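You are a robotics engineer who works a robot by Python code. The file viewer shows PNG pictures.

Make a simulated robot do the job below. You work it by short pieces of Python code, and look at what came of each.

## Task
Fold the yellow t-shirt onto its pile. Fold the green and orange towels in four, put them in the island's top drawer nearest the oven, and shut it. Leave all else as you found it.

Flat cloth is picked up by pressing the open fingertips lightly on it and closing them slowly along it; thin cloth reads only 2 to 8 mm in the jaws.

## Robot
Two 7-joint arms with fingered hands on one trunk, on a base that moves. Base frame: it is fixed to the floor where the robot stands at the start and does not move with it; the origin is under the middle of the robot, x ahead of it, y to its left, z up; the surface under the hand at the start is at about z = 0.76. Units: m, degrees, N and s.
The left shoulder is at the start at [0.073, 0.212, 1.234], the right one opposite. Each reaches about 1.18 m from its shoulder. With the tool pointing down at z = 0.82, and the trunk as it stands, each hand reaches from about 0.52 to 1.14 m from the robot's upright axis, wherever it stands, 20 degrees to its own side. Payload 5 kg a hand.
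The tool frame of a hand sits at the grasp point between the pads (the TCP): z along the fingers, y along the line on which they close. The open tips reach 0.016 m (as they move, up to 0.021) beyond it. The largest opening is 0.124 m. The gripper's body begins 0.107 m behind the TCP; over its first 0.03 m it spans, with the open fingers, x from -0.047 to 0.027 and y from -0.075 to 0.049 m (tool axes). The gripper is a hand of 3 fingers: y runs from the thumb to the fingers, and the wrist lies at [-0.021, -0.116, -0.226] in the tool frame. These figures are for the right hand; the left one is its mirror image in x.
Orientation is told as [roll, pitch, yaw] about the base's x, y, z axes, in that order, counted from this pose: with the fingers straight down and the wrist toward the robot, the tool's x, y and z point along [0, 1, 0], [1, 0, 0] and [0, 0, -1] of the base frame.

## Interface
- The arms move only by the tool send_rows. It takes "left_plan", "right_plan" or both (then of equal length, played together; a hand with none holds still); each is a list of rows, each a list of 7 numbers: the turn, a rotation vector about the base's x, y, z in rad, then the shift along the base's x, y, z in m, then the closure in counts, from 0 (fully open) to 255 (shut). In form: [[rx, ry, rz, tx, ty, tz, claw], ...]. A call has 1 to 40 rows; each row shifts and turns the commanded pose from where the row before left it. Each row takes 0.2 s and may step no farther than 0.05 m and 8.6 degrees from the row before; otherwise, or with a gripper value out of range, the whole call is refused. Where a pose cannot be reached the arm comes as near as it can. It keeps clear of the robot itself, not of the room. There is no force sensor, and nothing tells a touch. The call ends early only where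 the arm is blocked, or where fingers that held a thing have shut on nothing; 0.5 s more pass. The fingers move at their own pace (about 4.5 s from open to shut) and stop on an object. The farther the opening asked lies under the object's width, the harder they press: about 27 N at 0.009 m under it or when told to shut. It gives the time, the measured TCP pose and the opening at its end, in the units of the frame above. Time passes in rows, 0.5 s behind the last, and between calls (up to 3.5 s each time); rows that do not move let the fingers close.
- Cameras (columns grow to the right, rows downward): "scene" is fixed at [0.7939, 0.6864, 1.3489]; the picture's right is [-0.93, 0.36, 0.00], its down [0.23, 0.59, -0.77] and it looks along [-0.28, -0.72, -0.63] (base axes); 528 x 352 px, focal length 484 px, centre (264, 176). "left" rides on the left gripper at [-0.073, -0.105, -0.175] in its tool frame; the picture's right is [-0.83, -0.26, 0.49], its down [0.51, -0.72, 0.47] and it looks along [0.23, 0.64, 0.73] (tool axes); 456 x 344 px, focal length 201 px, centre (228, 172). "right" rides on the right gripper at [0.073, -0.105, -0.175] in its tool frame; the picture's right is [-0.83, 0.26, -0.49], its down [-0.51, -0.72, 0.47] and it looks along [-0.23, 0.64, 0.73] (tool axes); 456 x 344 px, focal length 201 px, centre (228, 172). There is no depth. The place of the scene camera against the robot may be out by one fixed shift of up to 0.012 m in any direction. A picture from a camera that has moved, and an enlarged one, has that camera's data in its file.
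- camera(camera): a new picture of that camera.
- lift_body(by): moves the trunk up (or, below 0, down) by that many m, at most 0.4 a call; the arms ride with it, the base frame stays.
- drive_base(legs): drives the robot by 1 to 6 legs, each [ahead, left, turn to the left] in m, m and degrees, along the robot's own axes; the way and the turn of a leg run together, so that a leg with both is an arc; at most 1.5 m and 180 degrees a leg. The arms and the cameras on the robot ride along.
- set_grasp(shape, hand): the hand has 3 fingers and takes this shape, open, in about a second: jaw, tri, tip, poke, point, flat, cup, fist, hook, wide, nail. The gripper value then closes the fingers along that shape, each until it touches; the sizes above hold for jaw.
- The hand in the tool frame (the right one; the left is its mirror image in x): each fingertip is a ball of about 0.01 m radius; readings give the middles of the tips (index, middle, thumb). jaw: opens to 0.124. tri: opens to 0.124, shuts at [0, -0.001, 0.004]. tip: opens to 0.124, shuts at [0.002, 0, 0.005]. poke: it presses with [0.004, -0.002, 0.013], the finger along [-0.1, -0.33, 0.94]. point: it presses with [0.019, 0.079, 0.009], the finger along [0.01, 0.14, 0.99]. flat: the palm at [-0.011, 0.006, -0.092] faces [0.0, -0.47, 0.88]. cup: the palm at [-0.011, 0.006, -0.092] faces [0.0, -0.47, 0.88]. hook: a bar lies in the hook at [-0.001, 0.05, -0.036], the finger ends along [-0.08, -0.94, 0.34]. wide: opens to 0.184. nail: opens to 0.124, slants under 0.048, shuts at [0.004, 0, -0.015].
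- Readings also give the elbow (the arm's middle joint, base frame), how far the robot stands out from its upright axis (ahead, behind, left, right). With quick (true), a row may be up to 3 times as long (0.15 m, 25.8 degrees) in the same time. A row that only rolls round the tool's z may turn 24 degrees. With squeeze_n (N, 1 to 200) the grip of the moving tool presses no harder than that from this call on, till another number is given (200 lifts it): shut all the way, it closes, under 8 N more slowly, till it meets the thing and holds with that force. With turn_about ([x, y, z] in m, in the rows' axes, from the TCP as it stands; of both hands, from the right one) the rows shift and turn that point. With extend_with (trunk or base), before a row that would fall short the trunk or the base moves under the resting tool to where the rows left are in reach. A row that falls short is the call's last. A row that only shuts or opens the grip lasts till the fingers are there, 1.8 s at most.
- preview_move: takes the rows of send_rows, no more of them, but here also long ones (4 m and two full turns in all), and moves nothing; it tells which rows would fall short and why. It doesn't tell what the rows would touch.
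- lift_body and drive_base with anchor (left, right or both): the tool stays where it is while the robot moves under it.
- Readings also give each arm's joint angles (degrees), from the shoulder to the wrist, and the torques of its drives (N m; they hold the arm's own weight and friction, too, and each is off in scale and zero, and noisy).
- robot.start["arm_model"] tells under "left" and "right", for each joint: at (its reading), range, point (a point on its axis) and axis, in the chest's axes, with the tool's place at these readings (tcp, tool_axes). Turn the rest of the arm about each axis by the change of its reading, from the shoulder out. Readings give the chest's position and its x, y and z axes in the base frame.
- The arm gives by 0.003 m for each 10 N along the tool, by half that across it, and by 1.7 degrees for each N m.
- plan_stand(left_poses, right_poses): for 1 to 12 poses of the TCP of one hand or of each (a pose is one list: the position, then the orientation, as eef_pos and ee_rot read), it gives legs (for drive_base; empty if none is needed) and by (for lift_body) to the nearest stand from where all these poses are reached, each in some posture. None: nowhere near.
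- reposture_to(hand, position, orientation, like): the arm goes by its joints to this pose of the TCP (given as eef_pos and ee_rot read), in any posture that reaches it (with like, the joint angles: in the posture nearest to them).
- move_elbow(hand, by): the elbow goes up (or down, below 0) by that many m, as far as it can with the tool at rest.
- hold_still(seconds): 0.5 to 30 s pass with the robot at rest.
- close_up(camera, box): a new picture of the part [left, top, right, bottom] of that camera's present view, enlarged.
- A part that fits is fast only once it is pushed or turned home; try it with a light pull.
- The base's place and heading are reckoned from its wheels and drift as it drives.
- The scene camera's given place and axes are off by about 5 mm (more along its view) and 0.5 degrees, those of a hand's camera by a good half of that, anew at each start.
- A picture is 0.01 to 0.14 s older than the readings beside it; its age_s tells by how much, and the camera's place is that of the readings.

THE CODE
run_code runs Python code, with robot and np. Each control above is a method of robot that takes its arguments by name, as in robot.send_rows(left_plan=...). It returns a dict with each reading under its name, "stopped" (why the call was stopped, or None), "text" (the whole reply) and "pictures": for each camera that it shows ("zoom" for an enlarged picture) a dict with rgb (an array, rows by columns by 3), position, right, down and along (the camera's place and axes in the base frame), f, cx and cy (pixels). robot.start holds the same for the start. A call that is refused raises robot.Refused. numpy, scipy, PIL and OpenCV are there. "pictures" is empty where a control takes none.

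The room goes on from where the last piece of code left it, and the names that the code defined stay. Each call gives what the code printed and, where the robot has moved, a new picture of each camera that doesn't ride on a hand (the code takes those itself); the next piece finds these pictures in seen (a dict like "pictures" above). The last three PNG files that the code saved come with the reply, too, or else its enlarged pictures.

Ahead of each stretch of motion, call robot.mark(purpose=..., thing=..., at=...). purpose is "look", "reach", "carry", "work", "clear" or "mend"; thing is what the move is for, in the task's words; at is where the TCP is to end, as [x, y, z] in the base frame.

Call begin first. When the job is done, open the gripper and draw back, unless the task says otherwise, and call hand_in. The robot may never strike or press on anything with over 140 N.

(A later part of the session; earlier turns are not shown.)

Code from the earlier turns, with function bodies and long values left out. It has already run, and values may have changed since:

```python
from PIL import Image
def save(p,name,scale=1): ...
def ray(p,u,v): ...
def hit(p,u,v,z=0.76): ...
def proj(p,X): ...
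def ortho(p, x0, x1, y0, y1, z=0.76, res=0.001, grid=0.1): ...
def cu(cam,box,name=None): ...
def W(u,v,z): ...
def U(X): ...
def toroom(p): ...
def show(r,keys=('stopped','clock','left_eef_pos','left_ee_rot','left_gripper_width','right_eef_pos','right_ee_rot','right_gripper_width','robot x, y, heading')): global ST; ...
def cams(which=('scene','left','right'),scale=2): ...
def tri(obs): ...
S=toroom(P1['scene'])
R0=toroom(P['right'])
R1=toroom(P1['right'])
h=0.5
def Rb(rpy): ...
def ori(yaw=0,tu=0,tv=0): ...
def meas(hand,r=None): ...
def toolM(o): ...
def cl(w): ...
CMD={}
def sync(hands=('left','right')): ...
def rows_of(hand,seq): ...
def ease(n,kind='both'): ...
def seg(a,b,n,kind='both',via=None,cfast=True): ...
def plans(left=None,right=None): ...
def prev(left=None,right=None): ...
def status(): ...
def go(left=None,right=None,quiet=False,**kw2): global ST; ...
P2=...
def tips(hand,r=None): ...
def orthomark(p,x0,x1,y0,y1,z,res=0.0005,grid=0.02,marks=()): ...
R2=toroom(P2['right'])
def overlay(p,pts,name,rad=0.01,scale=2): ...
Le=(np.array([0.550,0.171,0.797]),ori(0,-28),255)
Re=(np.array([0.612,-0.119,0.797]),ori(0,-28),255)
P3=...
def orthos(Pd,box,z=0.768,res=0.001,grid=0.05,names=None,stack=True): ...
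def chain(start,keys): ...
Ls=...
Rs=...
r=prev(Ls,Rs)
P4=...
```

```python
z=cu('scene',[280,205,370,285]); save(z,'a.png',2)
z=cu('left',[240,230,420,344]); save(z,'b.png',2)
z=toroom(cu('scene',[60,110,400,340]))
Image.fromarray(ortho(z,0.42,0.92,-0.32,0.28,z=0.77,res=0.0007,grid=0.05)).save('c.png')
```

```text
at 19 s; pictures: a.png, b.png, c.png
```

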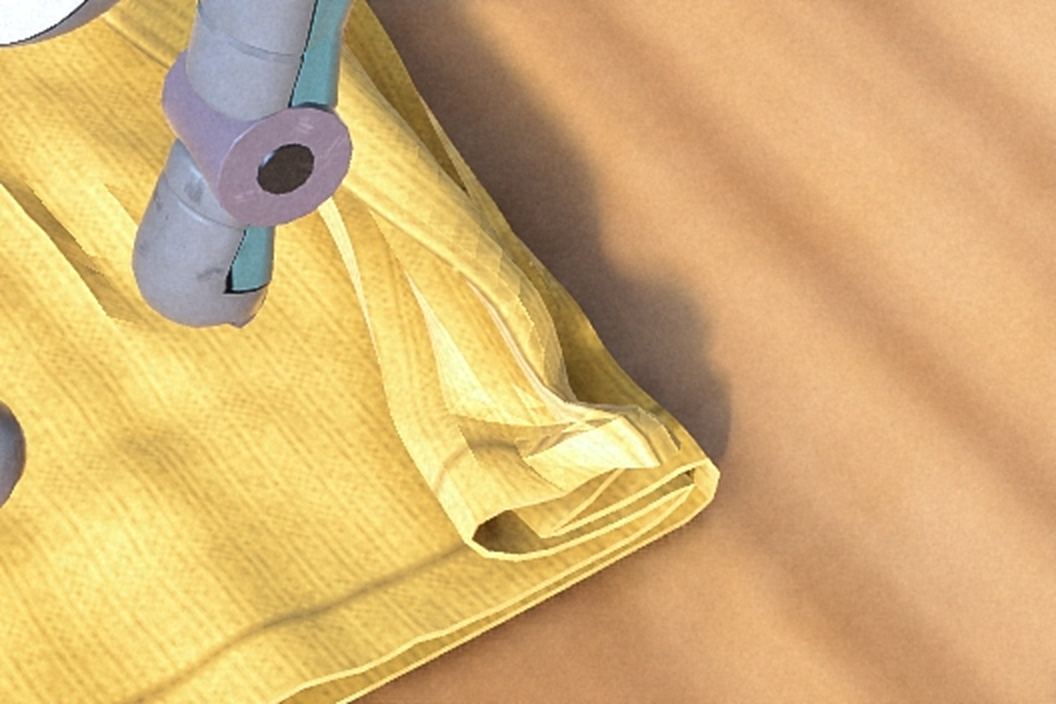

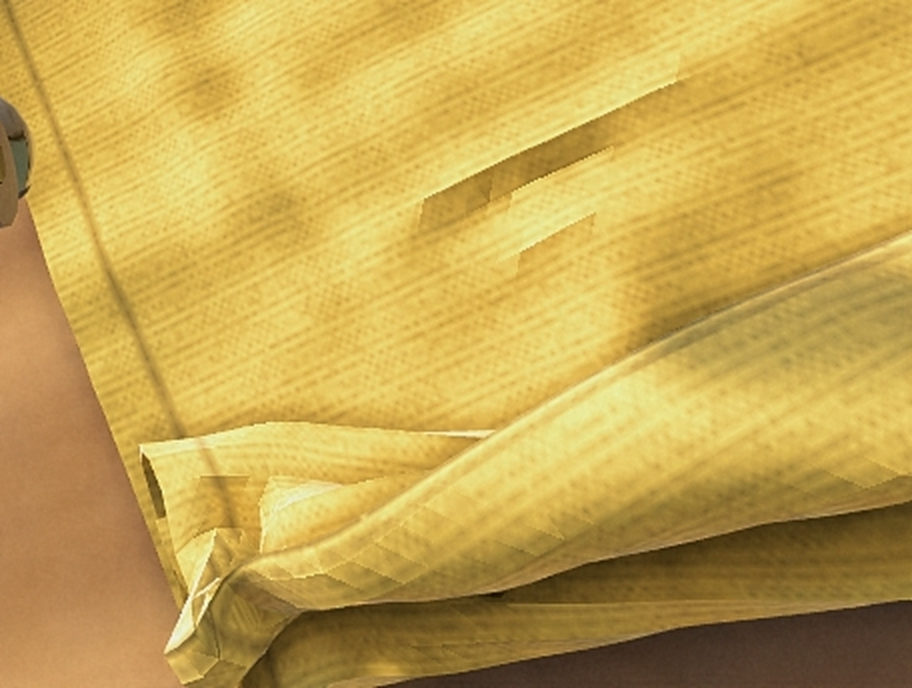

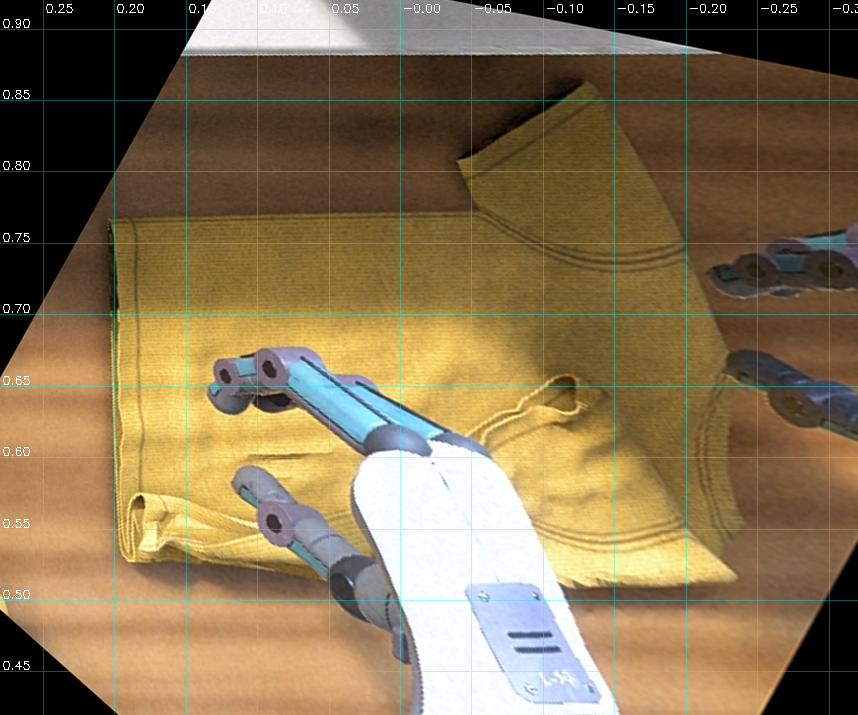

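```python
R3=toroom(P3['right']); R4=toroom(P4['right']); L4=toroom(P4['left'])
R2b=None
print('cuff low',tri([(R0,196*h,217*h),(R1,398*h,191*h)]),tri([(R3,487*h,115*h),(R4,350*h,338*h)]))
print('pit',tri([(R3,484*h,166*h),(R4,347*h,380*h)]))
a=ortho(R4,0.62,0.92,-0.25,0.05,z=0.763,res=0.0006,grid=0.02); b=ortho(L4,0.62,0.92,0.0,0.3,z=0.769,res=0.0006,grid=0.02)
Image.fromarray(np.hstack([b[:500,:500],a[:500,:500]])).save('a.png')
# sill edge line: planes through the camera centres
def edge_uz(obs):
    A=[];b=[]
    for p,u,v in obs:
        d=ray(p,u,v); o=p['position']; n=np.array([d[2],-d[0]]); n/=np.linalg.norm(n); A.append(n); b.append(n@[o[0],o[2]])
    return np.linalg.lstsq(np.array(A),np.array(b),rcond=None)[0]
save(P4['right'],'b.png',2); save(P2['right'],'c.png',2)
print('sill top edge',edge_uz([(R4,400*h,143*h),(R2,700*h,137*h)]),edge_uz([(R4,400*h,143*h),(S,100*h,348*h)]))
print('sill low edge',edge_uz([(R4,400*h,188*h),(R2,700*h,174*h)]))
```

```text
cuff low (array([ 0.80766626, -0.05125338,  0.76476449]), [[0.9, 1.4], [-0.3, -1.1]]) (array([ 0.81380049, -0.04657602,  0.75277494]), [[0.2, 0.1], [-0.2, -0.1]])
pit (array([ 0.77401461, -0.06147401,  0.76047737]), [[-0.3, -0.3], [0.3, 0.2]])
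sill top edge [0.89298823 0.87684004] [0.89043576 0.87833103]
sill low edge [0.89003818 0.84811753]
at 19 s; pictures: a.png, b.png, c.png
```

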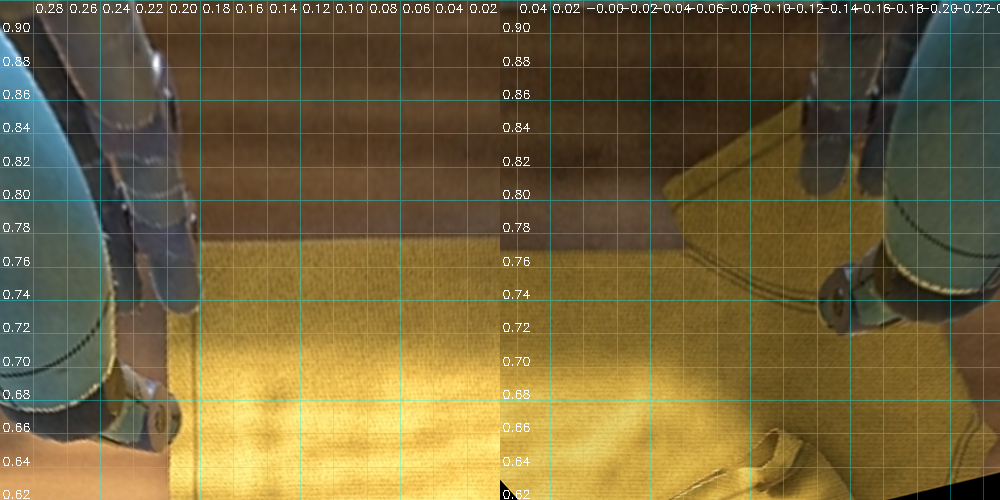

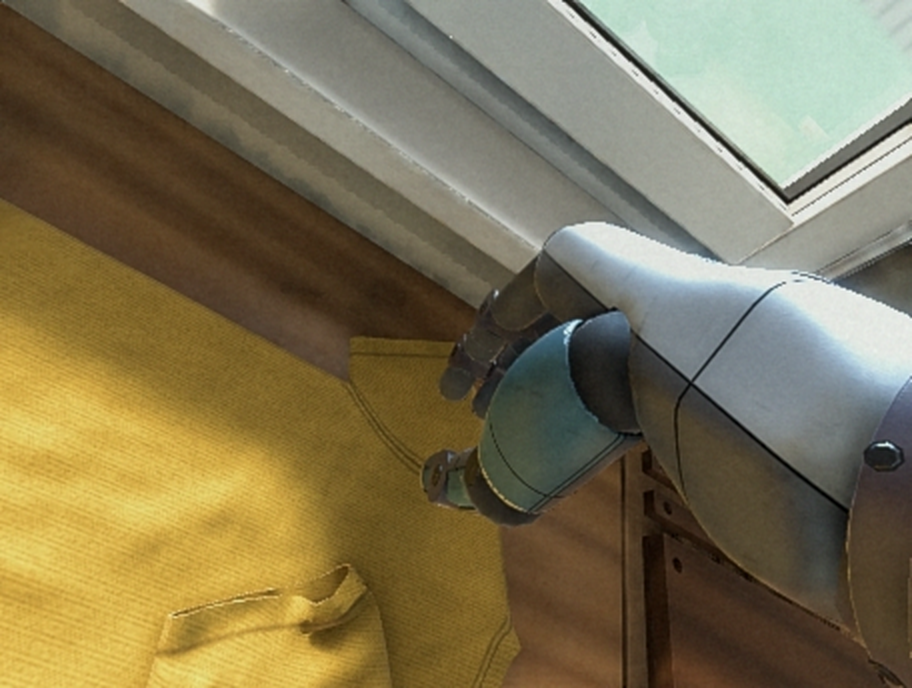

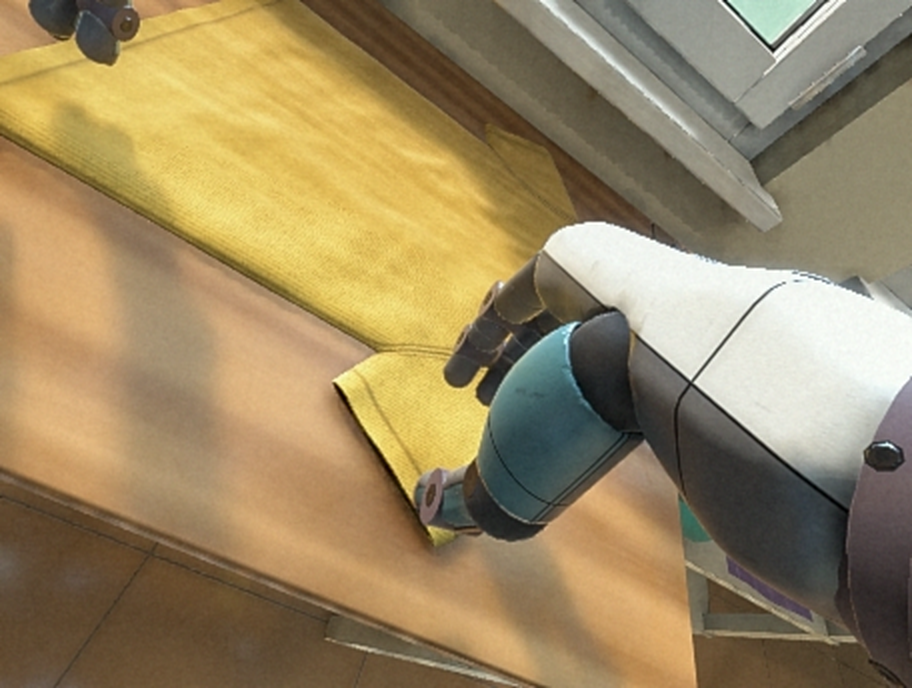

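```python
Lg=(np.array([0.757,0.174,0.778]),ori(0),cl(0.031))
Rg=(np.array([0.818,-0.113,0.773]),ori(0),cl(0.031))
Ls=seg(CMD['left'],Lg,10,via=[[0.745,0.174,0.86],[0.757,0.174,0.80]]); Rs=seg(CMD['right'],Rg,10,via=[[0.805,-0.113,0.86],[0.818,-0.113,0.80]])
r=prev(Ls,Rs)
if 'fall short' not in r['text']:
    robot.mark(purpose='reach',thing='yellow t-shirt, far hem corner and sleeve',at=list(W(*Rg[0])))
    go(Ls,Rs)
    z=cu('scene',[40,110,280,350]); save(z,'a.png',2)
    P5=cams(('left','right'))
```

```text
left_plan 10 max step 0.02 0.0
right_plan 10 max step 0.019 0.0
every row is in reach
left fingertips at the last pose, as now bent (base frame): [[0.75, 0.277, 0.774], [0.747, 0.301, 0.774], [0.698, 0.278, 0.775]]
right fingertips at the last pose, as now bent (base frame): [[0.849, 0.019, 0.768], [0.853, -0.004, 0.768], [0.8, 0.003, 0.769]]
left uvz [0.7572 0.1746 0.7814] err mm [0.2 0.6 3.4] rot err [-0.1 -0.1 -0. ] w 0.0308 
   q [70.5, 13.0, -22.7, 69.5, 14.9, -70.7, 17.2] tq [44.05, 6.53, 8.13, 9.51, -0.32, 0.6, 0.33] 
   tips [[-0.0095, 0.026, 0.0051], [0.0149, 0.0263, 0.0047], [-0.0001, -0.0258, 0.0043]] elbow [0.223 0.307 0.914]
right uvz [ 0.8181 -0.113   0.774 ] err mm [0.1 0.  1. ] rot err [-0.1 -0.   0. ] w 0.0309 
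   q [83.1, 10.3, -39.2, 50.4, 22.4, -60.8, 24.3] tq [57.99, -0.15, 6.77, 17.86, -0.52, 0.93, 0.07] 
   tips [[0.0093, 0.0256, 0.0054], [-0.0145, 0.0247, 0.0042], [-0.0002, -0.0258, 0.0037]] elbow [ 0.282 -0.274  0.989]
stopped None clock 21.9 chest [-0.142  0.004  1.244]
at 22 s; pictures: scene, a.png, left.png, right.png
```

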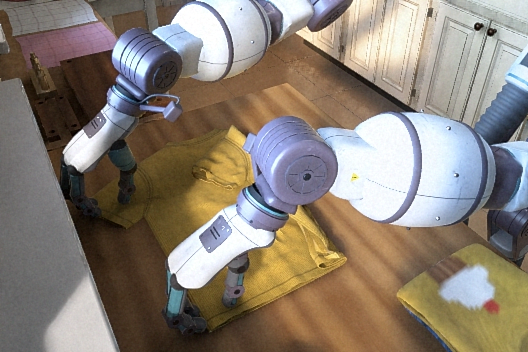

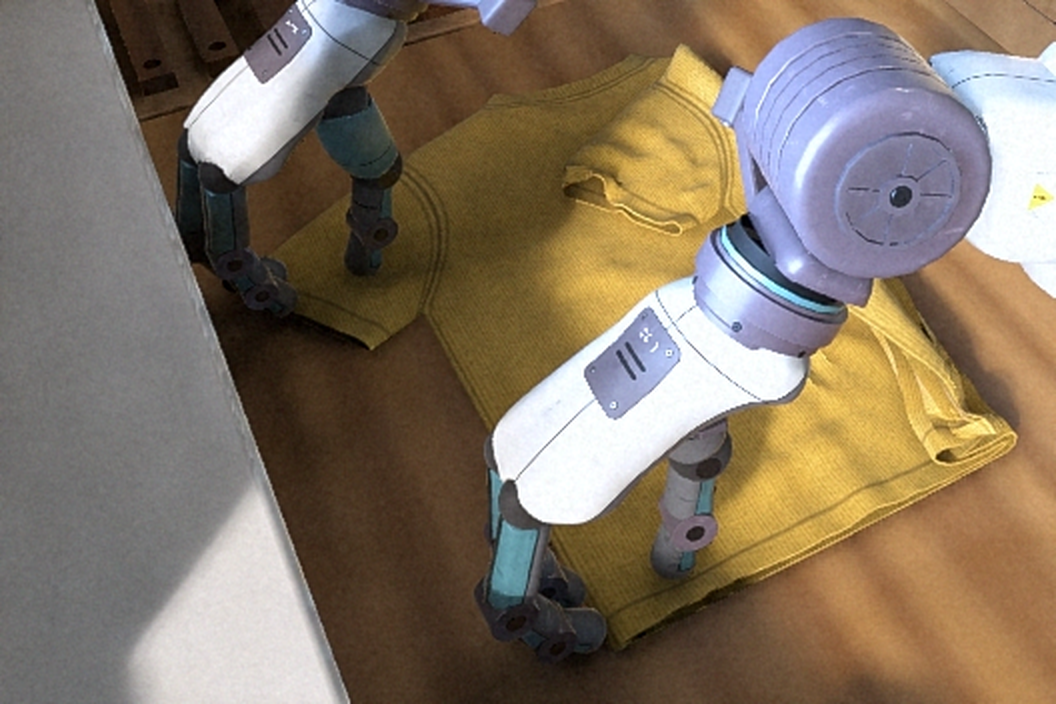

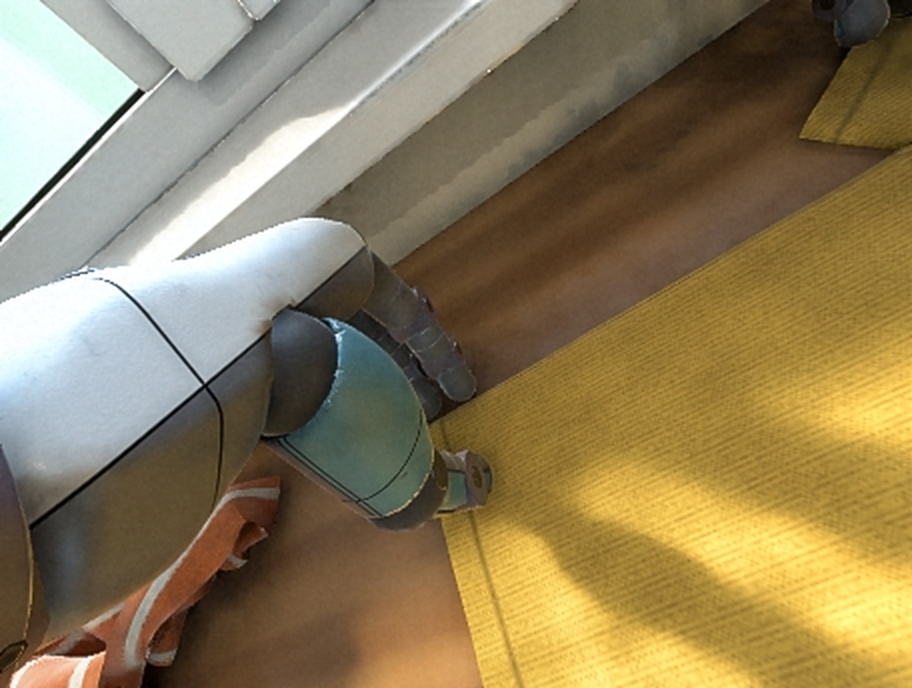

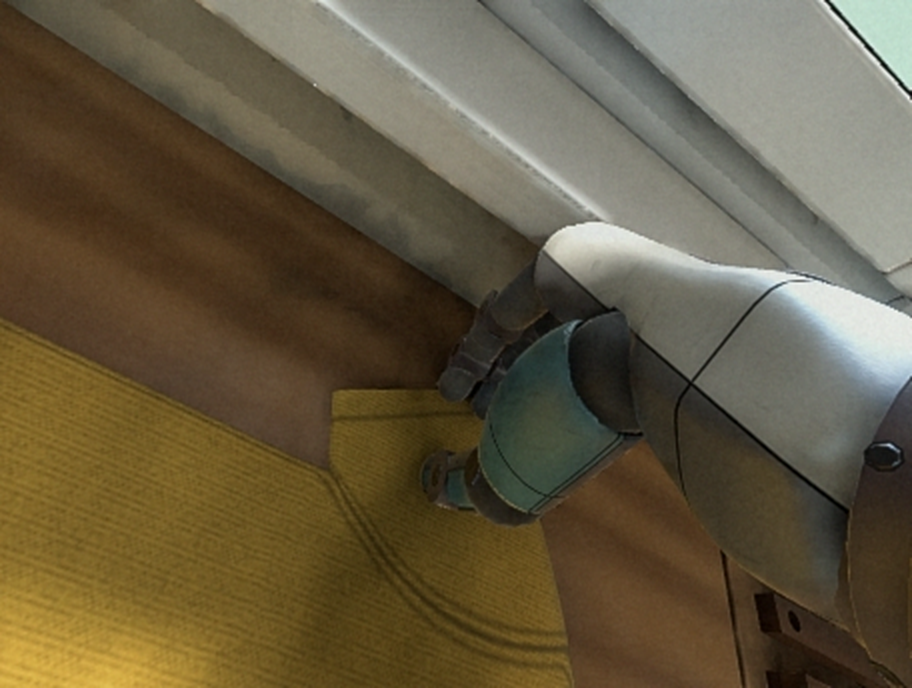

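```python
Lc=(np.array([0.746,0.174,0.7785]),ori(0),255)
Rc=(np.array([0.807,-0.113,0.770]),ori(0),255)
R_=(np.array([0.818,-0.113,0.770]),ori(0),cl(0.031))
Ls=[CMD['left']]+seg(CMD['left'],Lc,7,'lin',cfast=False)+[Lc]; Rs=[R_]+seg(R_,Rc,7,'lin',cfast=False)+[Rc]
go(Ls,Rs)
z=cu('scene',[40,110,280,350]); save(z,'a.png',2)
z=cu('left',[170,160,290,250]); save(z,'b.png',2)
z=cu('right',[160,160,280,250]); save(z,'c.png',2)
```

```text
left uvz [0.746  0.175  0.7803] err mm [-0.   1.   1.8] rot err [-0.1 -0.3 -0. ] w 0.0041 
   q [69.1, 13.6, -22.6, 72.0, 14.8, -71.5, 17.7] tq [45.43, 6.47, 8.73, 10.3, -0.19, 0.86, 0.43] 
   tips [[-0.0095, 0.0103, 0.0042], [0.0163, 0.0066, 0.0028], [-0.0012, -0.0063, 0.0017]] elbow [0.214 0.311 0.906]
right uvz [ 0.8072 -0.1128  0.7731] err mm [0.2 0.2 3.1] rot err [-0.1 -0.3 -0.1] w 0.0015 
   q [81.5, 11.3, -39.1, 53.9, 21.8, -62.0, 25.5] tq [52.59, -0.5, 4.54, 15.89, 0.16, 0.57, -0.06] 
   tips [[0.0114, 0.0108, 0.0044], [-0.0152, 0.0069, 0.0027], [0.0006, -0.0042, 0.0015]] elbow [ 0.274 -0.283  0.978]
stopped None clock 25.0 chest [-0.142  0.004  1.244]
at 25 s; pictures: scene, a.png, b.png, c.png
```

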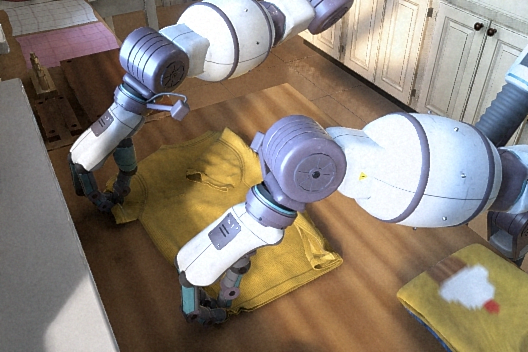

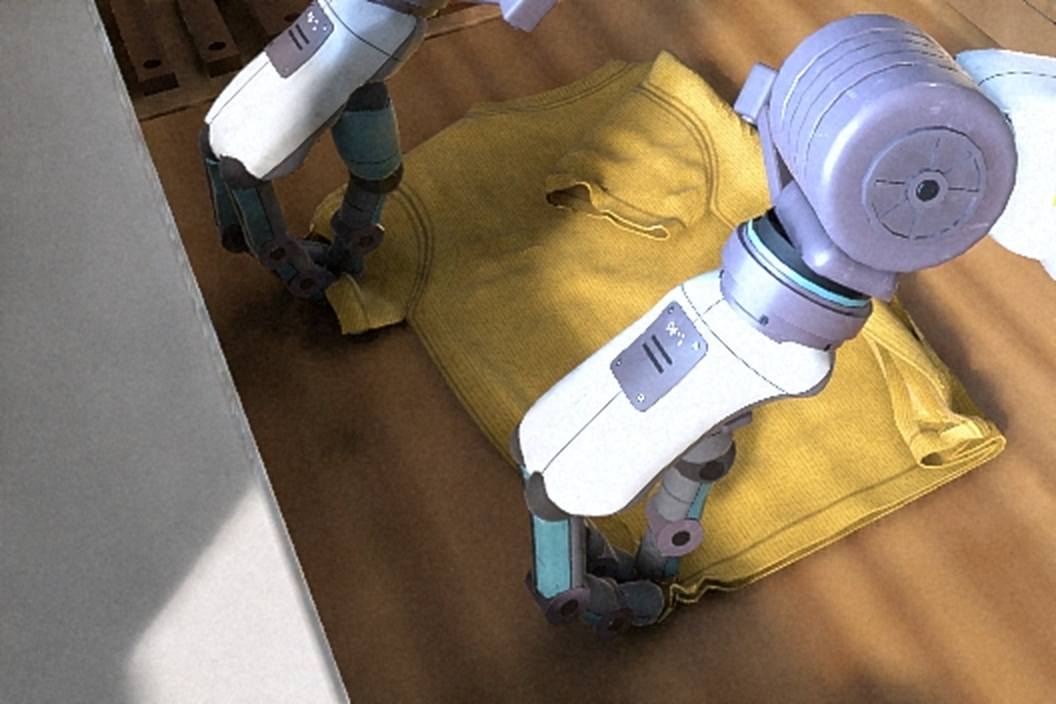

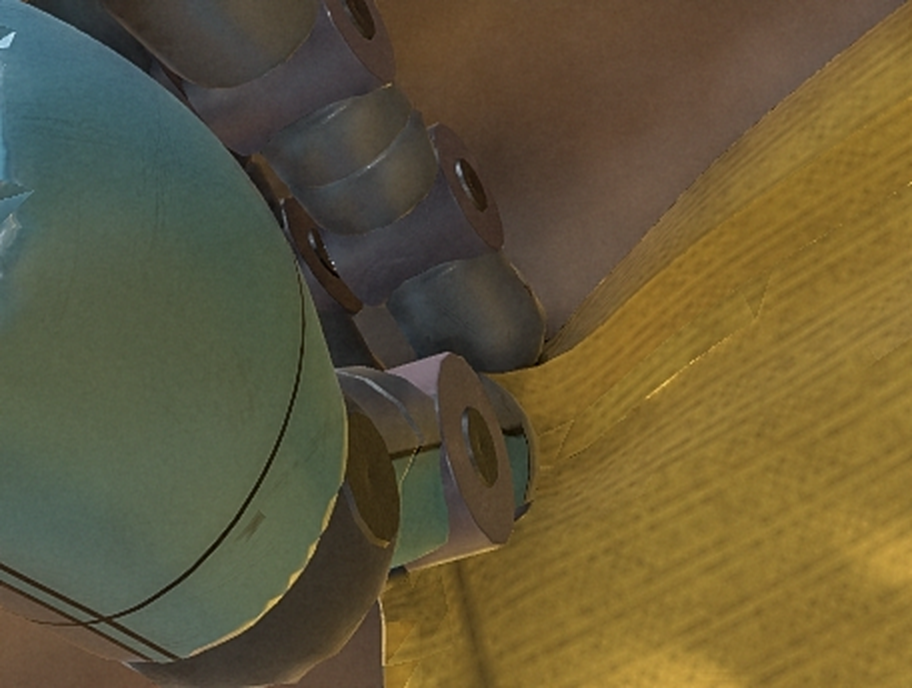

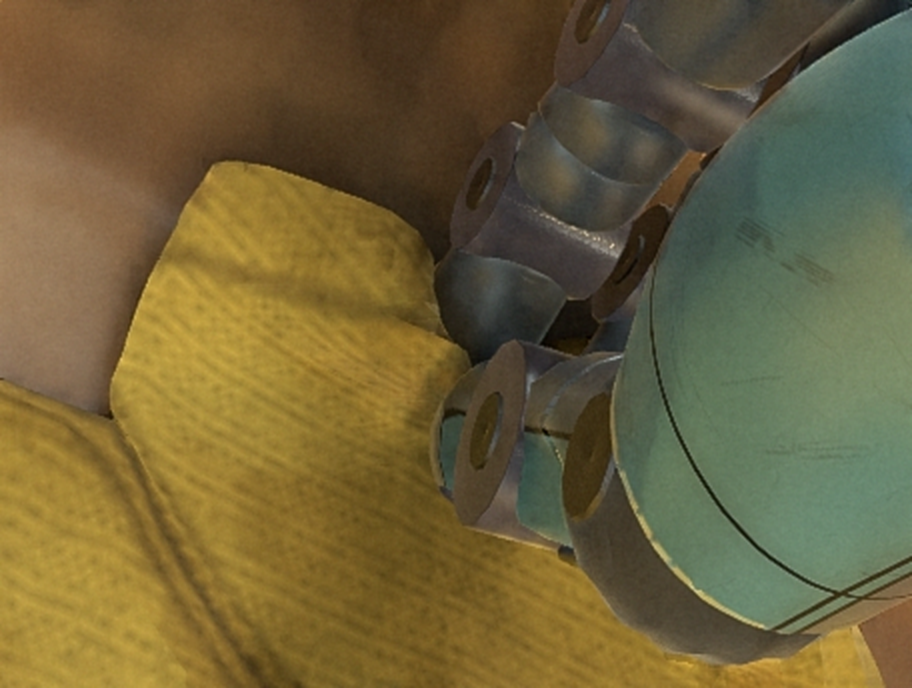

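```python
Le=(np.array([0.648,0.174,0.803]),ori(0,22),255)
Re=(np.array([0.585,-0.113,0.800]),ori(0,22),255)
Ls=seg(CMD['left'],Le,14,via=[[0.738,0.174,0.83],[0.675,0.174,0.835]]); Rs=seg(CMD['right'],Re,14,via=[[0.79,-0.113,0.875],[0.625,-0.113,0.89]])
r=prev(Ls,Rs)
if 'fall short' not in r['text']:
    robot.mark(purpose='work',thing='yellow t-shirt, fold the far side in',at=list(W(*Re[0])))
    go(Ls,Rs)
    P6=cams()
    orthos(P6,(0.42,0.92,-0.32,0.28),z=0.772,res=0.0007,names=['scene'])
```

```text
left_plan 14 max step 0.011 2.1
right_plan 14 max step 0.027 2.1
every row is in reach
left fingertips at the last pose, as now bent (base frame): [[0.628, 0.259, 0.804], [0.621, 0.283, 0.805], [0.61, 0.265, 0.8]]
right fingertips at the last pose, as now bent (base frame): [[0.605, -0.014, 0.8], [0.605, -0.04, 0.8], [0.591, -0.026, 0.798]]
left uvz [0.6482 0.175  0.8038] err mm [0.2 1.  0.8] rot err [-0.1  0.1 -0.1] w 0.0015 
   q [48.7, 19.8, -20.6, 101.8, 2.2, -59.9, 27.3] tq [34.66, 9.71, 10.02, 10.6, -0.62, 1.3, 0.4] 
   tips [[-0.0112, 0.0074, 0.0043], [0.0152, 0.0069, 0.0027], [-0.0012, -0.0063, 0.0017]] elbow [0.075 0.364 0.822]
right uvz [ 0.5847 -0.1123  0.8005] err mm [-0.3  0.7  0.5] rot err [-0.2  0.1 -0.1] w 0.0014 
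   q [52.0, 29.2, -39.0, 109.9, -2.6, -65.9, 47.9] tq [37.15, 4.26, 9.45, 18.4, -1.25, 1.04, 0.08] 
   tips [[0.0114, 0.0108, 0.0044], [-0.0152, 0.0069, 0.0027], [0.0006, -0.0042, 0.0015]] elbow [ 0.077 -0.422  0.856]
stopped None clock 28.3 chest [-0.141  0.004  1.244]
at 28 s; pictures: scene, left.png, right.png, o0.png
```

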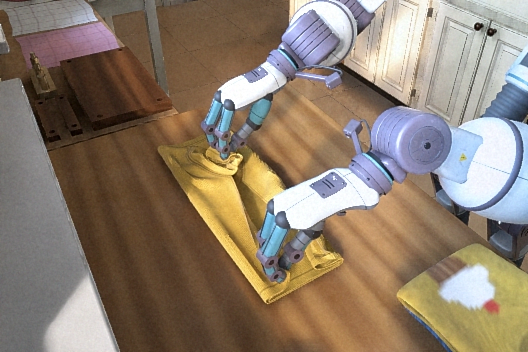

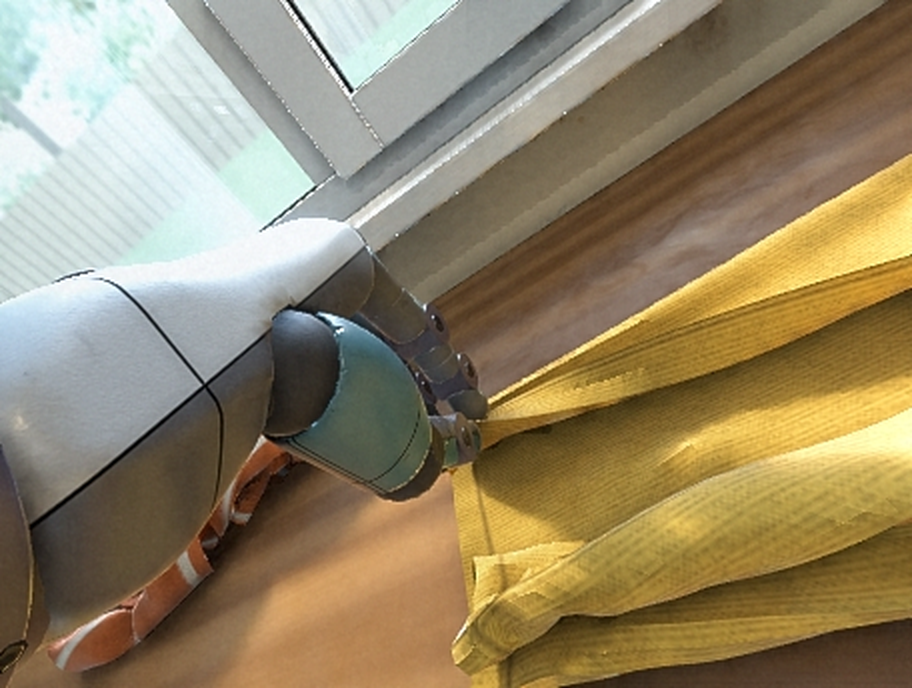

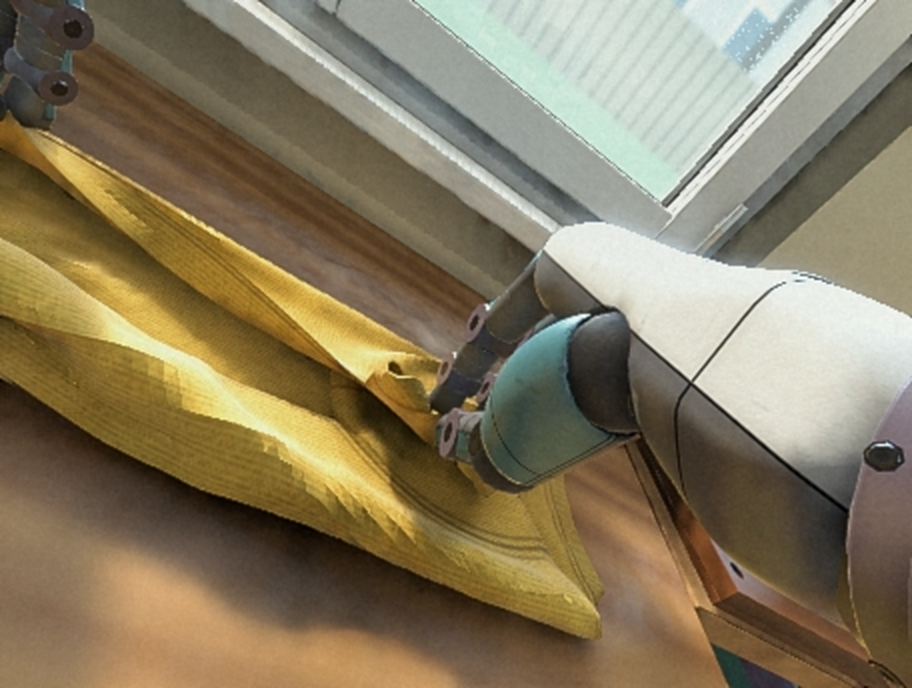

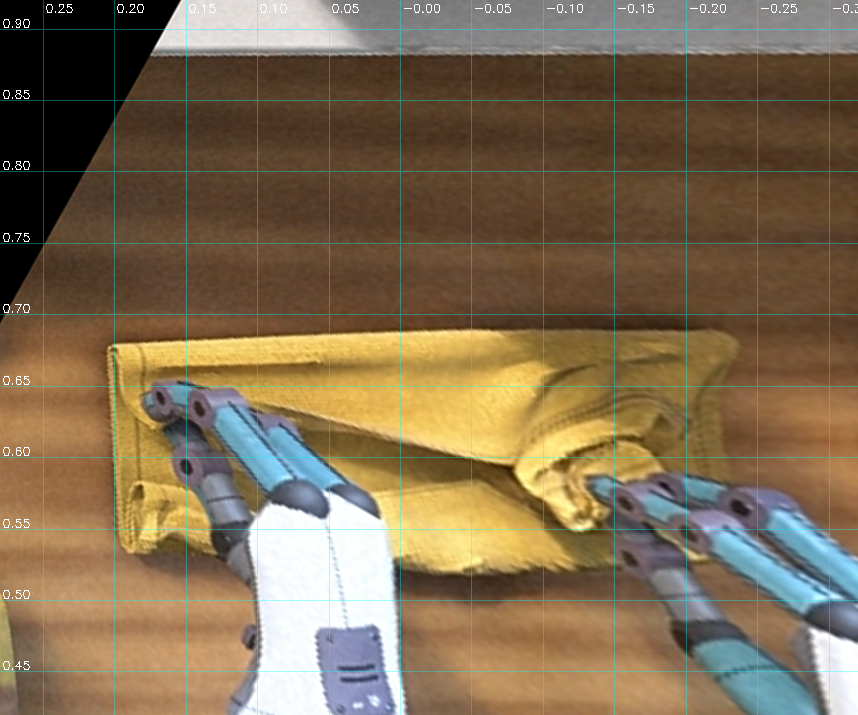

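```python
Ls=chain(CMD['left'],[([0.650,0.174,0.797],ori(0,18),255,2),([0.634,0.174,0.797],ori(0,5),cl(0.028),6),([0.618,0.174,0.799],ori(0,0),cl(0.028),2),([0.615,0.19,0.88],ori(-15,0),cl(0.028),6,'out',[0.605,0.174,0.81])])
Rs=chain(CMD['right'],[([0.586,-0.113,0.799],ori(0,16),255,2),([0.570,-0.113,0.799],ori(0,0),cl(0.028),6),([0.554,-0.113,0.801],ori(0,-4),cl(0.028),2),([0.545,-0.10,0.88],ori(15,0),cl(0.028),6,'out',[0.542,-0.113,0.815])])
r=prev(Ls,Rs)
if 'fall short' not in r['text']:
    robot.mark(purpose='clear',thing='yellow t-shirt, far side',at=list(W(0.545,-0.10,0.88)))
    go(Ls,Rs)
    P7=cams()
    z=toroom(cu('scene',[130,110,380,320])); save(z,'a.png',2)
    Image.fromarray(ortho(z,0.45,0.78,-0.32,0.28,z=0.772,res=0.0006,grid=0.05)).save('c.png')
    save(P7['left'],'left.png',2)
```

```text
left_plan 16 max step 0.018 3.8
right_plan 16 max step 0.017 3.9
every row is in reach
left fingertips at the last pose, as now bent (base frame): [[0.588, 0.265, 0.877], [0.59, 0.291, 0.878], [0.574, 0.277, 0.879]]
right fingertips at the last pose, as now bent (base frame): [[0.559, -0.005, 0.875], [0.566, -0.031, 0.877], [0.55, -0.02, 0.879]]
left uvz [0.6159 0.1908 0.8813] err mm [0.9 0.8 1.3] rot err [-0.2 -0.3 -0.1] w 0.0281 
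   q [61.6, 23.4, -18.9, 100.5, 29.6, -86.9, 9.4] tq [39.68, 11.13, 11.7, 8.72, -0.13, 1.02, 0.42] 
   tips [[-0.0083, 0.0234, 0.0046], [0.0144, 0.024, 0.0042], [0.0006, -0.0251, 0.0042]] elbow [0.155 0.393 0.886]
right uvz [ 0.5451 -0.0991  0.8798] err mm [ 0.1  0.9 -0.2] rot err [-0.   0.1  0. ] w 0.0289 
   q [64.6, 29.7, -36.2, 111.0, 31.2, -87.0, 28.8] tq [42.25, 3.83, 9.71, 15.74, -0.64, 1.11, 0.08] 
   tips [[0.0092, 0.0231, 0.0052], [-0.0147, 0.0242, 0.0055], [-0.0003, -0.0254, 0.0043]] elbow [ 0.154 -0.429  0.911]
stopped None clock 32.8 chest [-0.141  0.004  1.244]
at 33 s; pictures: scene, a.png, c.png, left.png
```

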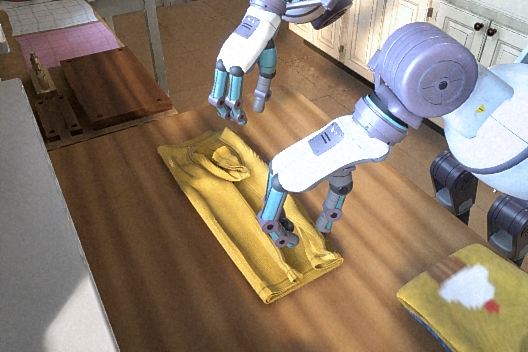

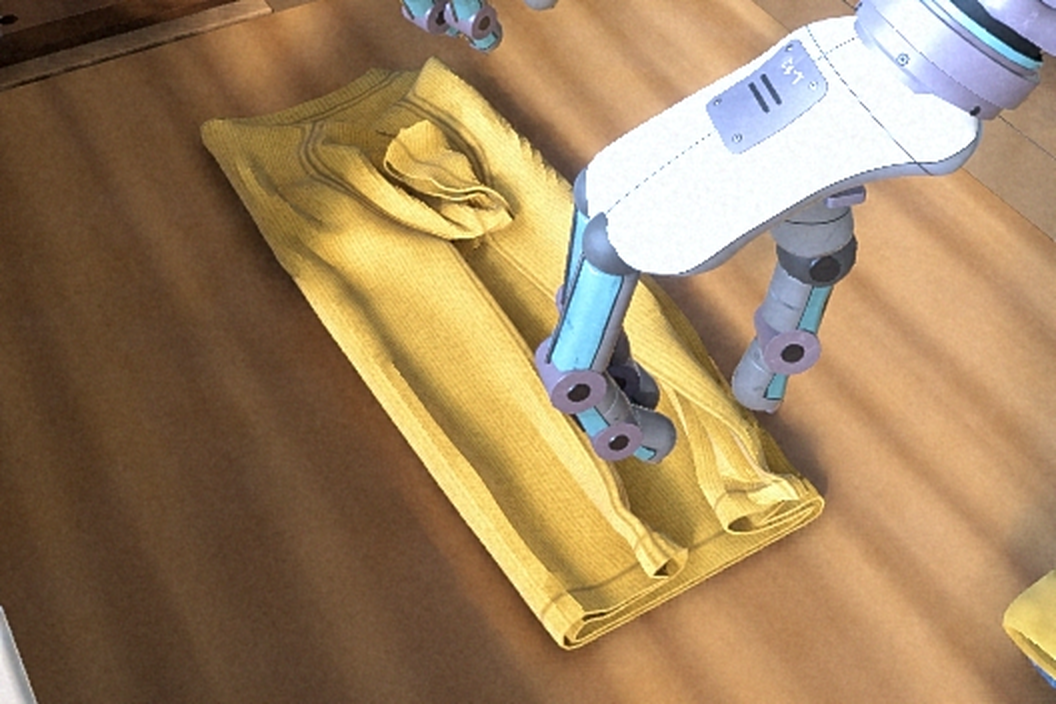

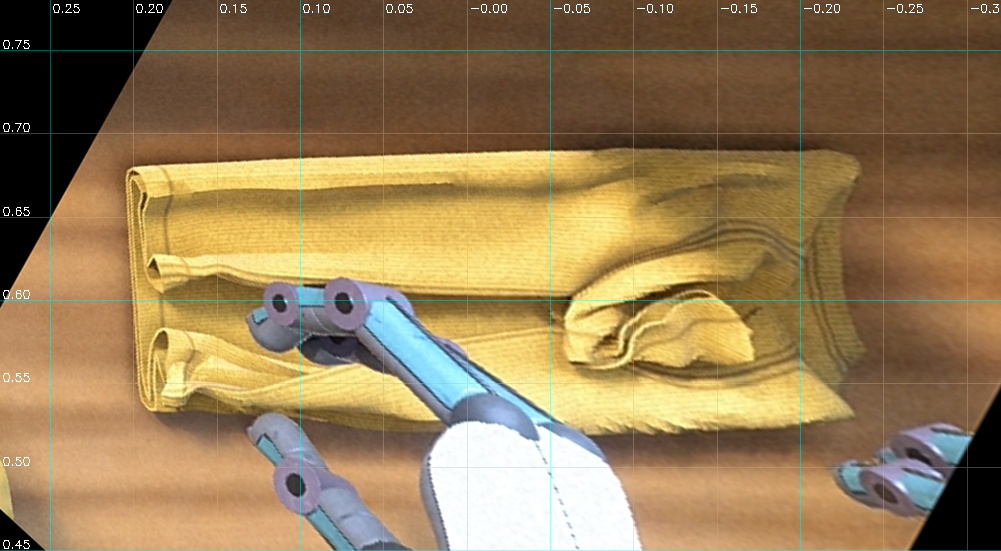

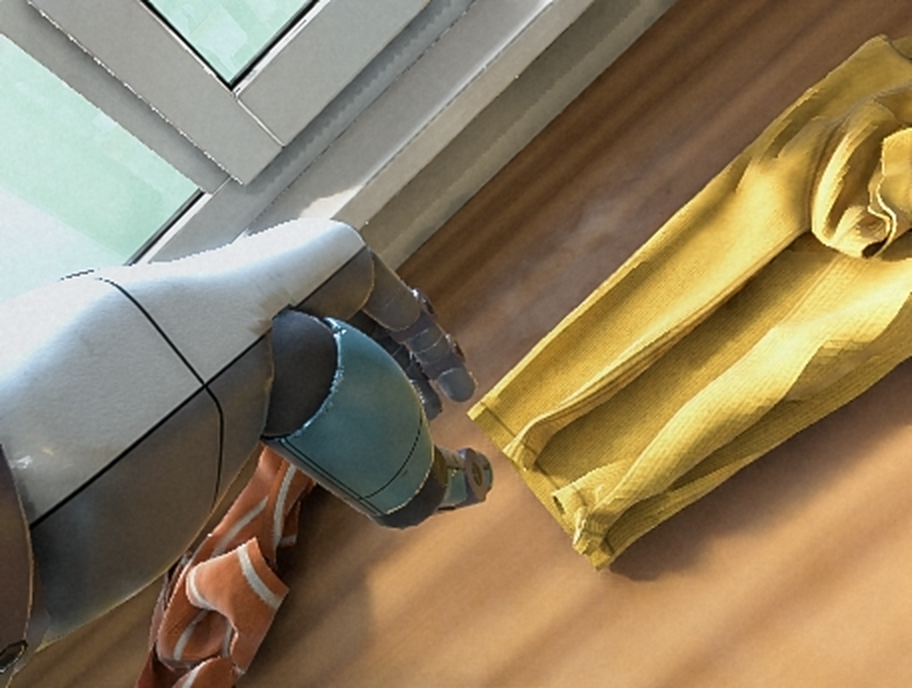

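```python
def prev_from(pre,left=None,right=None):
    # preview a later stretch behind a coarse approach
    L=[x for x in pre[0]]+list(left); R=[x for x in pre[1]]+list(right)
    return prev(L,R)
for name,(uL,uR) in {'Lfar':(0.660,0.562),'Rfar':(0.562,0.660)}.items():
    Lg=(np.array([uL,0.18,0.785]),ori(-90,0,-6),cl(0.035)); Rg=(np.array([uR,0.18,0.78]),ori(90,0,-6),cl(0.035))
    Le=(np.array([uL,-0.205,0.81]),ori(-90,0,20),255); Re=(np.array([uR,-0.205,0.805]),ori(90,0,20),255)
    Ls=seg(CMD['left'],Lg,12,via=[uL,0.2,0.88]); Rs=seg(CMD['right'],Rg,12,via=[uR,0.1,0.88])
    Ls+=seg(Lg,Le,16,via=[[uL,0.14,0.98],[uL,-0.16,0.98]]); Rs+=seg(Rg,Re,16,via=[[uR,0.14,0.975],[uR,-0.16,0.975]])
    print(name); r=prev(Ls,Rs)
L7=toroom(P7['left'])
Image.fromarray(ortho(L7,0.50,0.74,0.0,0.26,z=0.775,res=0.0004,grid=0.02)).save('a.png')
```

```text
Lfar
left_plan 28 max step 0.042 8.2
right_plan 28 max step 0.042 8.2
every row is in reach
left fingertips at the last pose, as now bent (base frame): [[0.677, -0.129, 0.798], [0.701, -0.125, 0.798], [0.68, -0.082, 0.816]]
right fingertips at the last pose, as now bent (base frame): [[0.573, -0.099, 0.809], [0.597, -0.095, 0.809], [0.589, -0.143, 0.793]]
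Rfar
left_plan 28 max step 0.042 8.2
right_plan 28 max step 0.042 8.2
every row is in reach
left fingertips at the last pose, as now bent (base frame): [[0.58, -0.143, 0.798], [0.604, -0.139, 0.798], [0.583, -0.096, 0.816]]
right fingertips at the last pose, as now bent (base frame): [[0.67, -0.085, 0.809], [0.694, -0.081, 0.809], [0.686, -0.129, 0.793]]
at 33 s; pictures: scene, a.png
```

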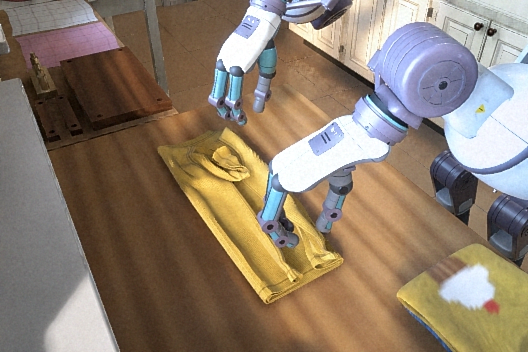

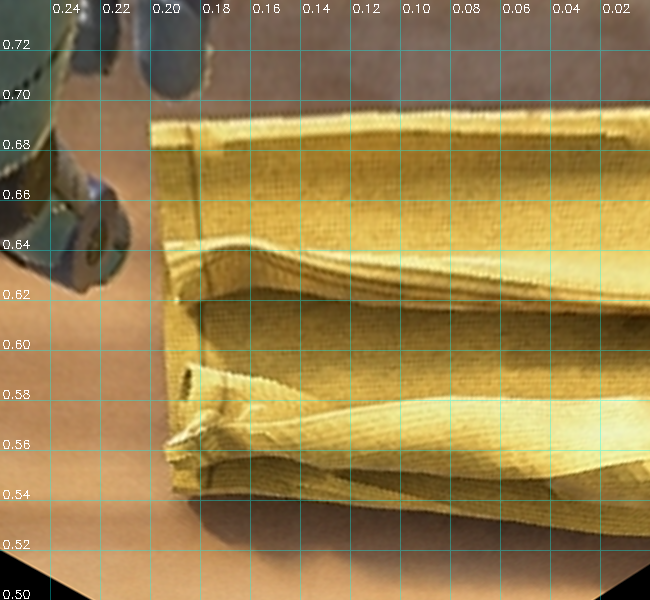

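```python
Lg=(np.array([0.664,0.178,0.7785]),ori(-90,0,-6),cl(0.04)); Rg=(np.array([0.558,0.173,0.773]),ori(90,0,-6),cl(0.04))
Lh=(np.array([0.664,0.179,0.815]),Lg[1],Lg[2]); Rh=(np.array([0.558,0.170,0.815]),Rg[1],Rg[2])
Ls=seg(CMD['left'],Lh,12,'both',via=[0.66,0.19,0.87])+seg(Lh,Lg,4,'out')
Rs=seg(CMD['right'],Rh,13,'both',via=[0.555,0.13,0.89])+seg(Rh,Rg,4,'out')
r=prev(Ls,Rs)
if 'fall short' not in r['text']:
    robot.mark(purpose='reach',thing='yellow t-shirt, hem corners',at=list(W(*Lg[0])))
    go(Ls,Rs)
    z=cu('scene',[230,200,400,320]); save(z,'a.png',2)
    P8=cams(('left','right'))
```

```text
left_plan 17 max step 0.013 8.2
right_plan 17 max step 0.032 7.6
every row is in reach
left fingertips at the last pose, as now bent (base frame): [[0.626, 0.247, 0.777], [0.65, 0.251, 0.777], [0.628, 0.297, 0.773]]
right fingertips at the last pose, as now bent (base frame): [[0.515, 0.273, 0.766], [0.539, 0.278, 0.766], [0.531, 0.227, 0.772]]
left uvz [0.6639 0.1788 0.7833] err mm [-0.1  0.8  4.8] rot err [ 0.3 -0.3  0. ] w 0.0394 
   q [76.9, 19.8, -25.0, 55.3, 73.9, -90.3, -78.6] tq [44.39, 9.47, 8.03, 7.67, 0.67, -0.17, 0.36] 
   tips [[-0.0093, 0.03, 0.0045], [0.016, 0.0299, 0.0055], [0.0001, -0.0307, 0.0035]] elbow [0.246 0.36  0.963]
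right uvz [0.5581 0.1743 0.7758] err mm [0.1 1.3 2.8] rot err [ 0.2 -0.1  0.1] w 0.0391 
   q [79.3, 5.1, -53.9, 70.2, 63.8, -77.5, -43.1] tq [48.43, -4.47, 7.67, 15.46, 0.32, 0.7, -0.12] 
   tips [[0.0095, 0.0288, 0.005], [-0.0151, 0.0291, 0.0049], [0.0, -0.0315, 0.0035]] elbow [ 0.265 -0.225  0.955]
stopped None clock 36.5 chest [-0.142  0.003  1.244]
at 37 s; pictures: scene, a.png, left.png, right.png
```

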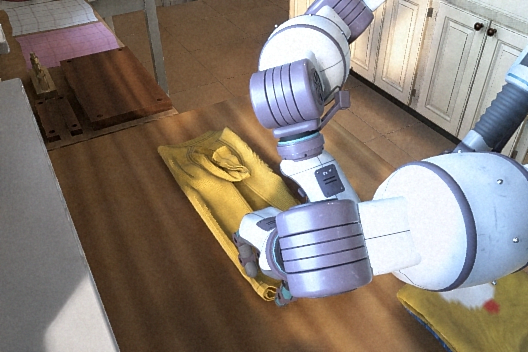

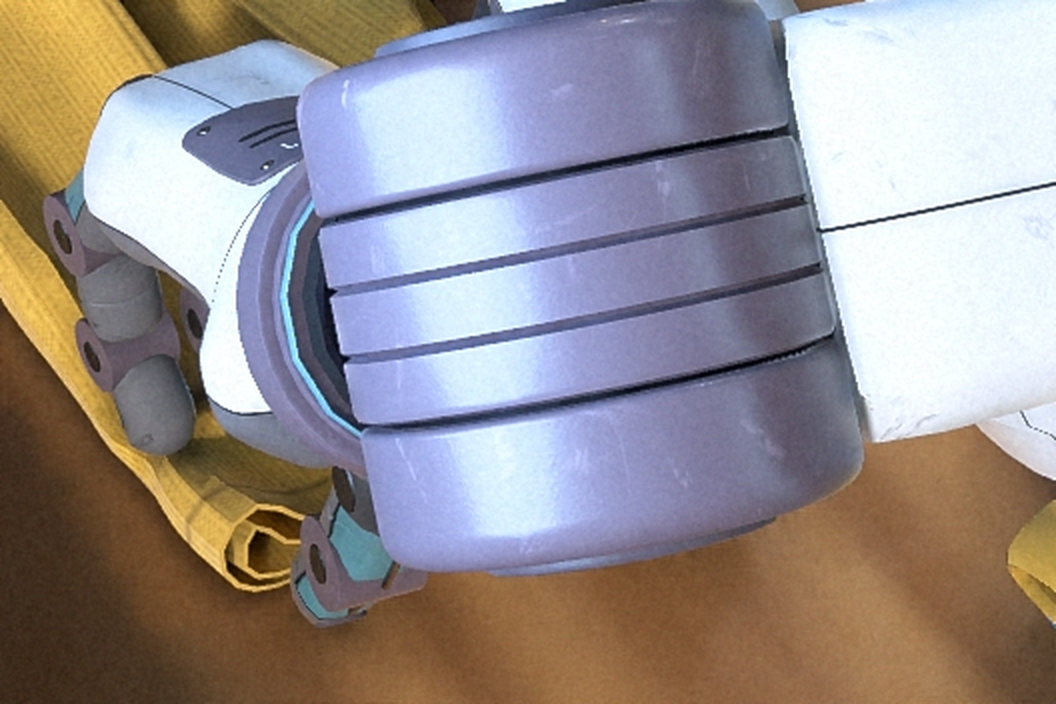

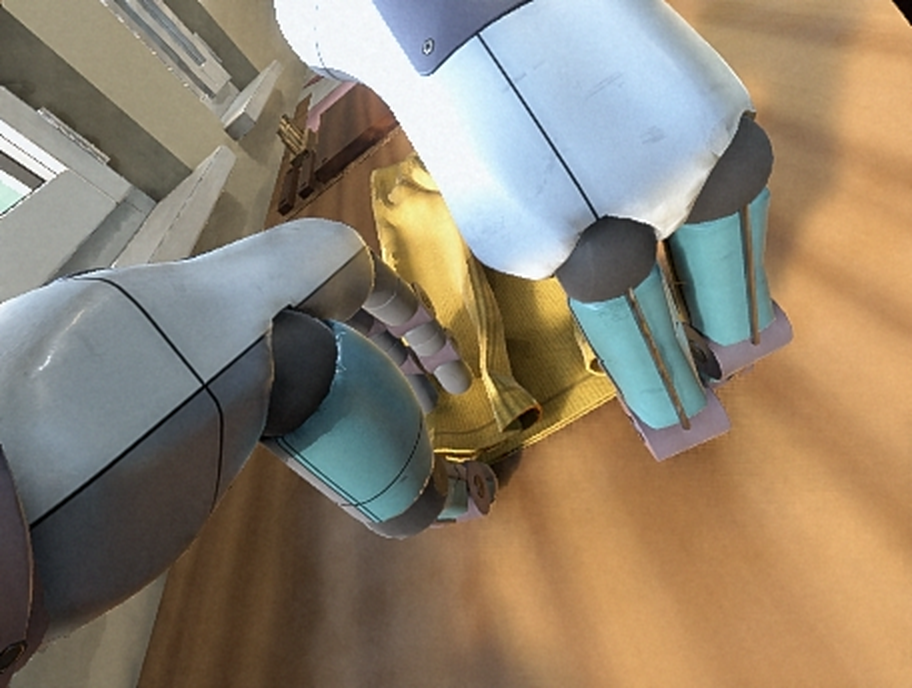

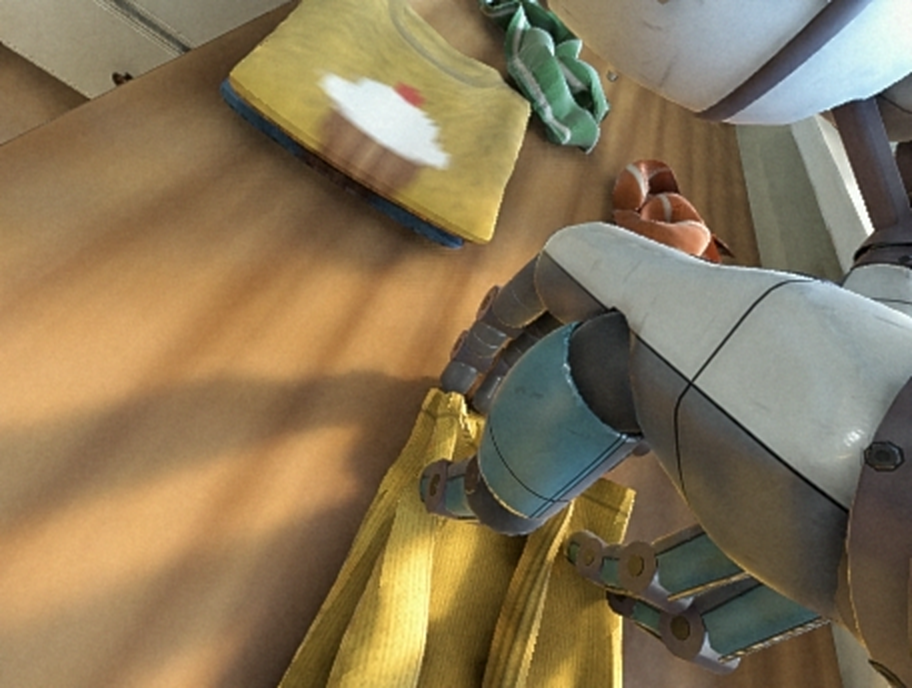

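```python
Lc=(np.array([0.664,0.158,0.7795]),ori(-90,0,-6),255); Rc=(np.array([0.558,0.152,0.773]),ori(90,0,-6),255)
Ls=seg(CMD['left'],Lc,8,'lin',cfast=False)+[Lc]; Rs=seg(CMD['right'],Rc,8,'lin',cfast=False)+[Rc]
go(Ls,Rs)
z=cu('left',[170,130,330,250]); save(z,'b.png',2)
z=cu('right',[160,160,340,320]); save(z,'c.png',2)
```

```text
left uvz [0.6643 0.1582 0.7816] err mm [0.3 0.2 2.1] rot err [ 0.  -0.2  0.1] w 0.0092 
   q [76.7, 18.6, -25.3, 55.8, 73.4, -89.6, -77.5] tq [47.6, 8.88, 9.54, 9.18, 1.1, -0.08, 0.39] 
   tips [[-0.0086, 0.014, 0.0048], [0.015, 0.0096, 0.0027], [-0.0019, -0.0072, 0.0001]] elbow [0.247 0.351 0.96 ]
right uvz [0.5588 0.1543 0.7764] err mm [0.8 2.3 3.4] rot err [ 0.4 -0.3  0.1] w 0.0104 
   q [78.7, 7.1, -53.2, 72.1, 64.3, -78.0, -43.6] tq [46.74, -2.97, 7.71, 12.22, -0.12, -0.05, -0.05] 
   tips [[0.0087, 0.0136, 0.0039], [-0.015, 0.0141, 0.0039], [0.0025, -0.0076, 0.0016]] elbow [ 0.262 -0.241  0.952]
stopped None clock 38.8 chest [-0.142  0.003  1.244]
at 39 s; pictures: scene, b.png, c.png
```

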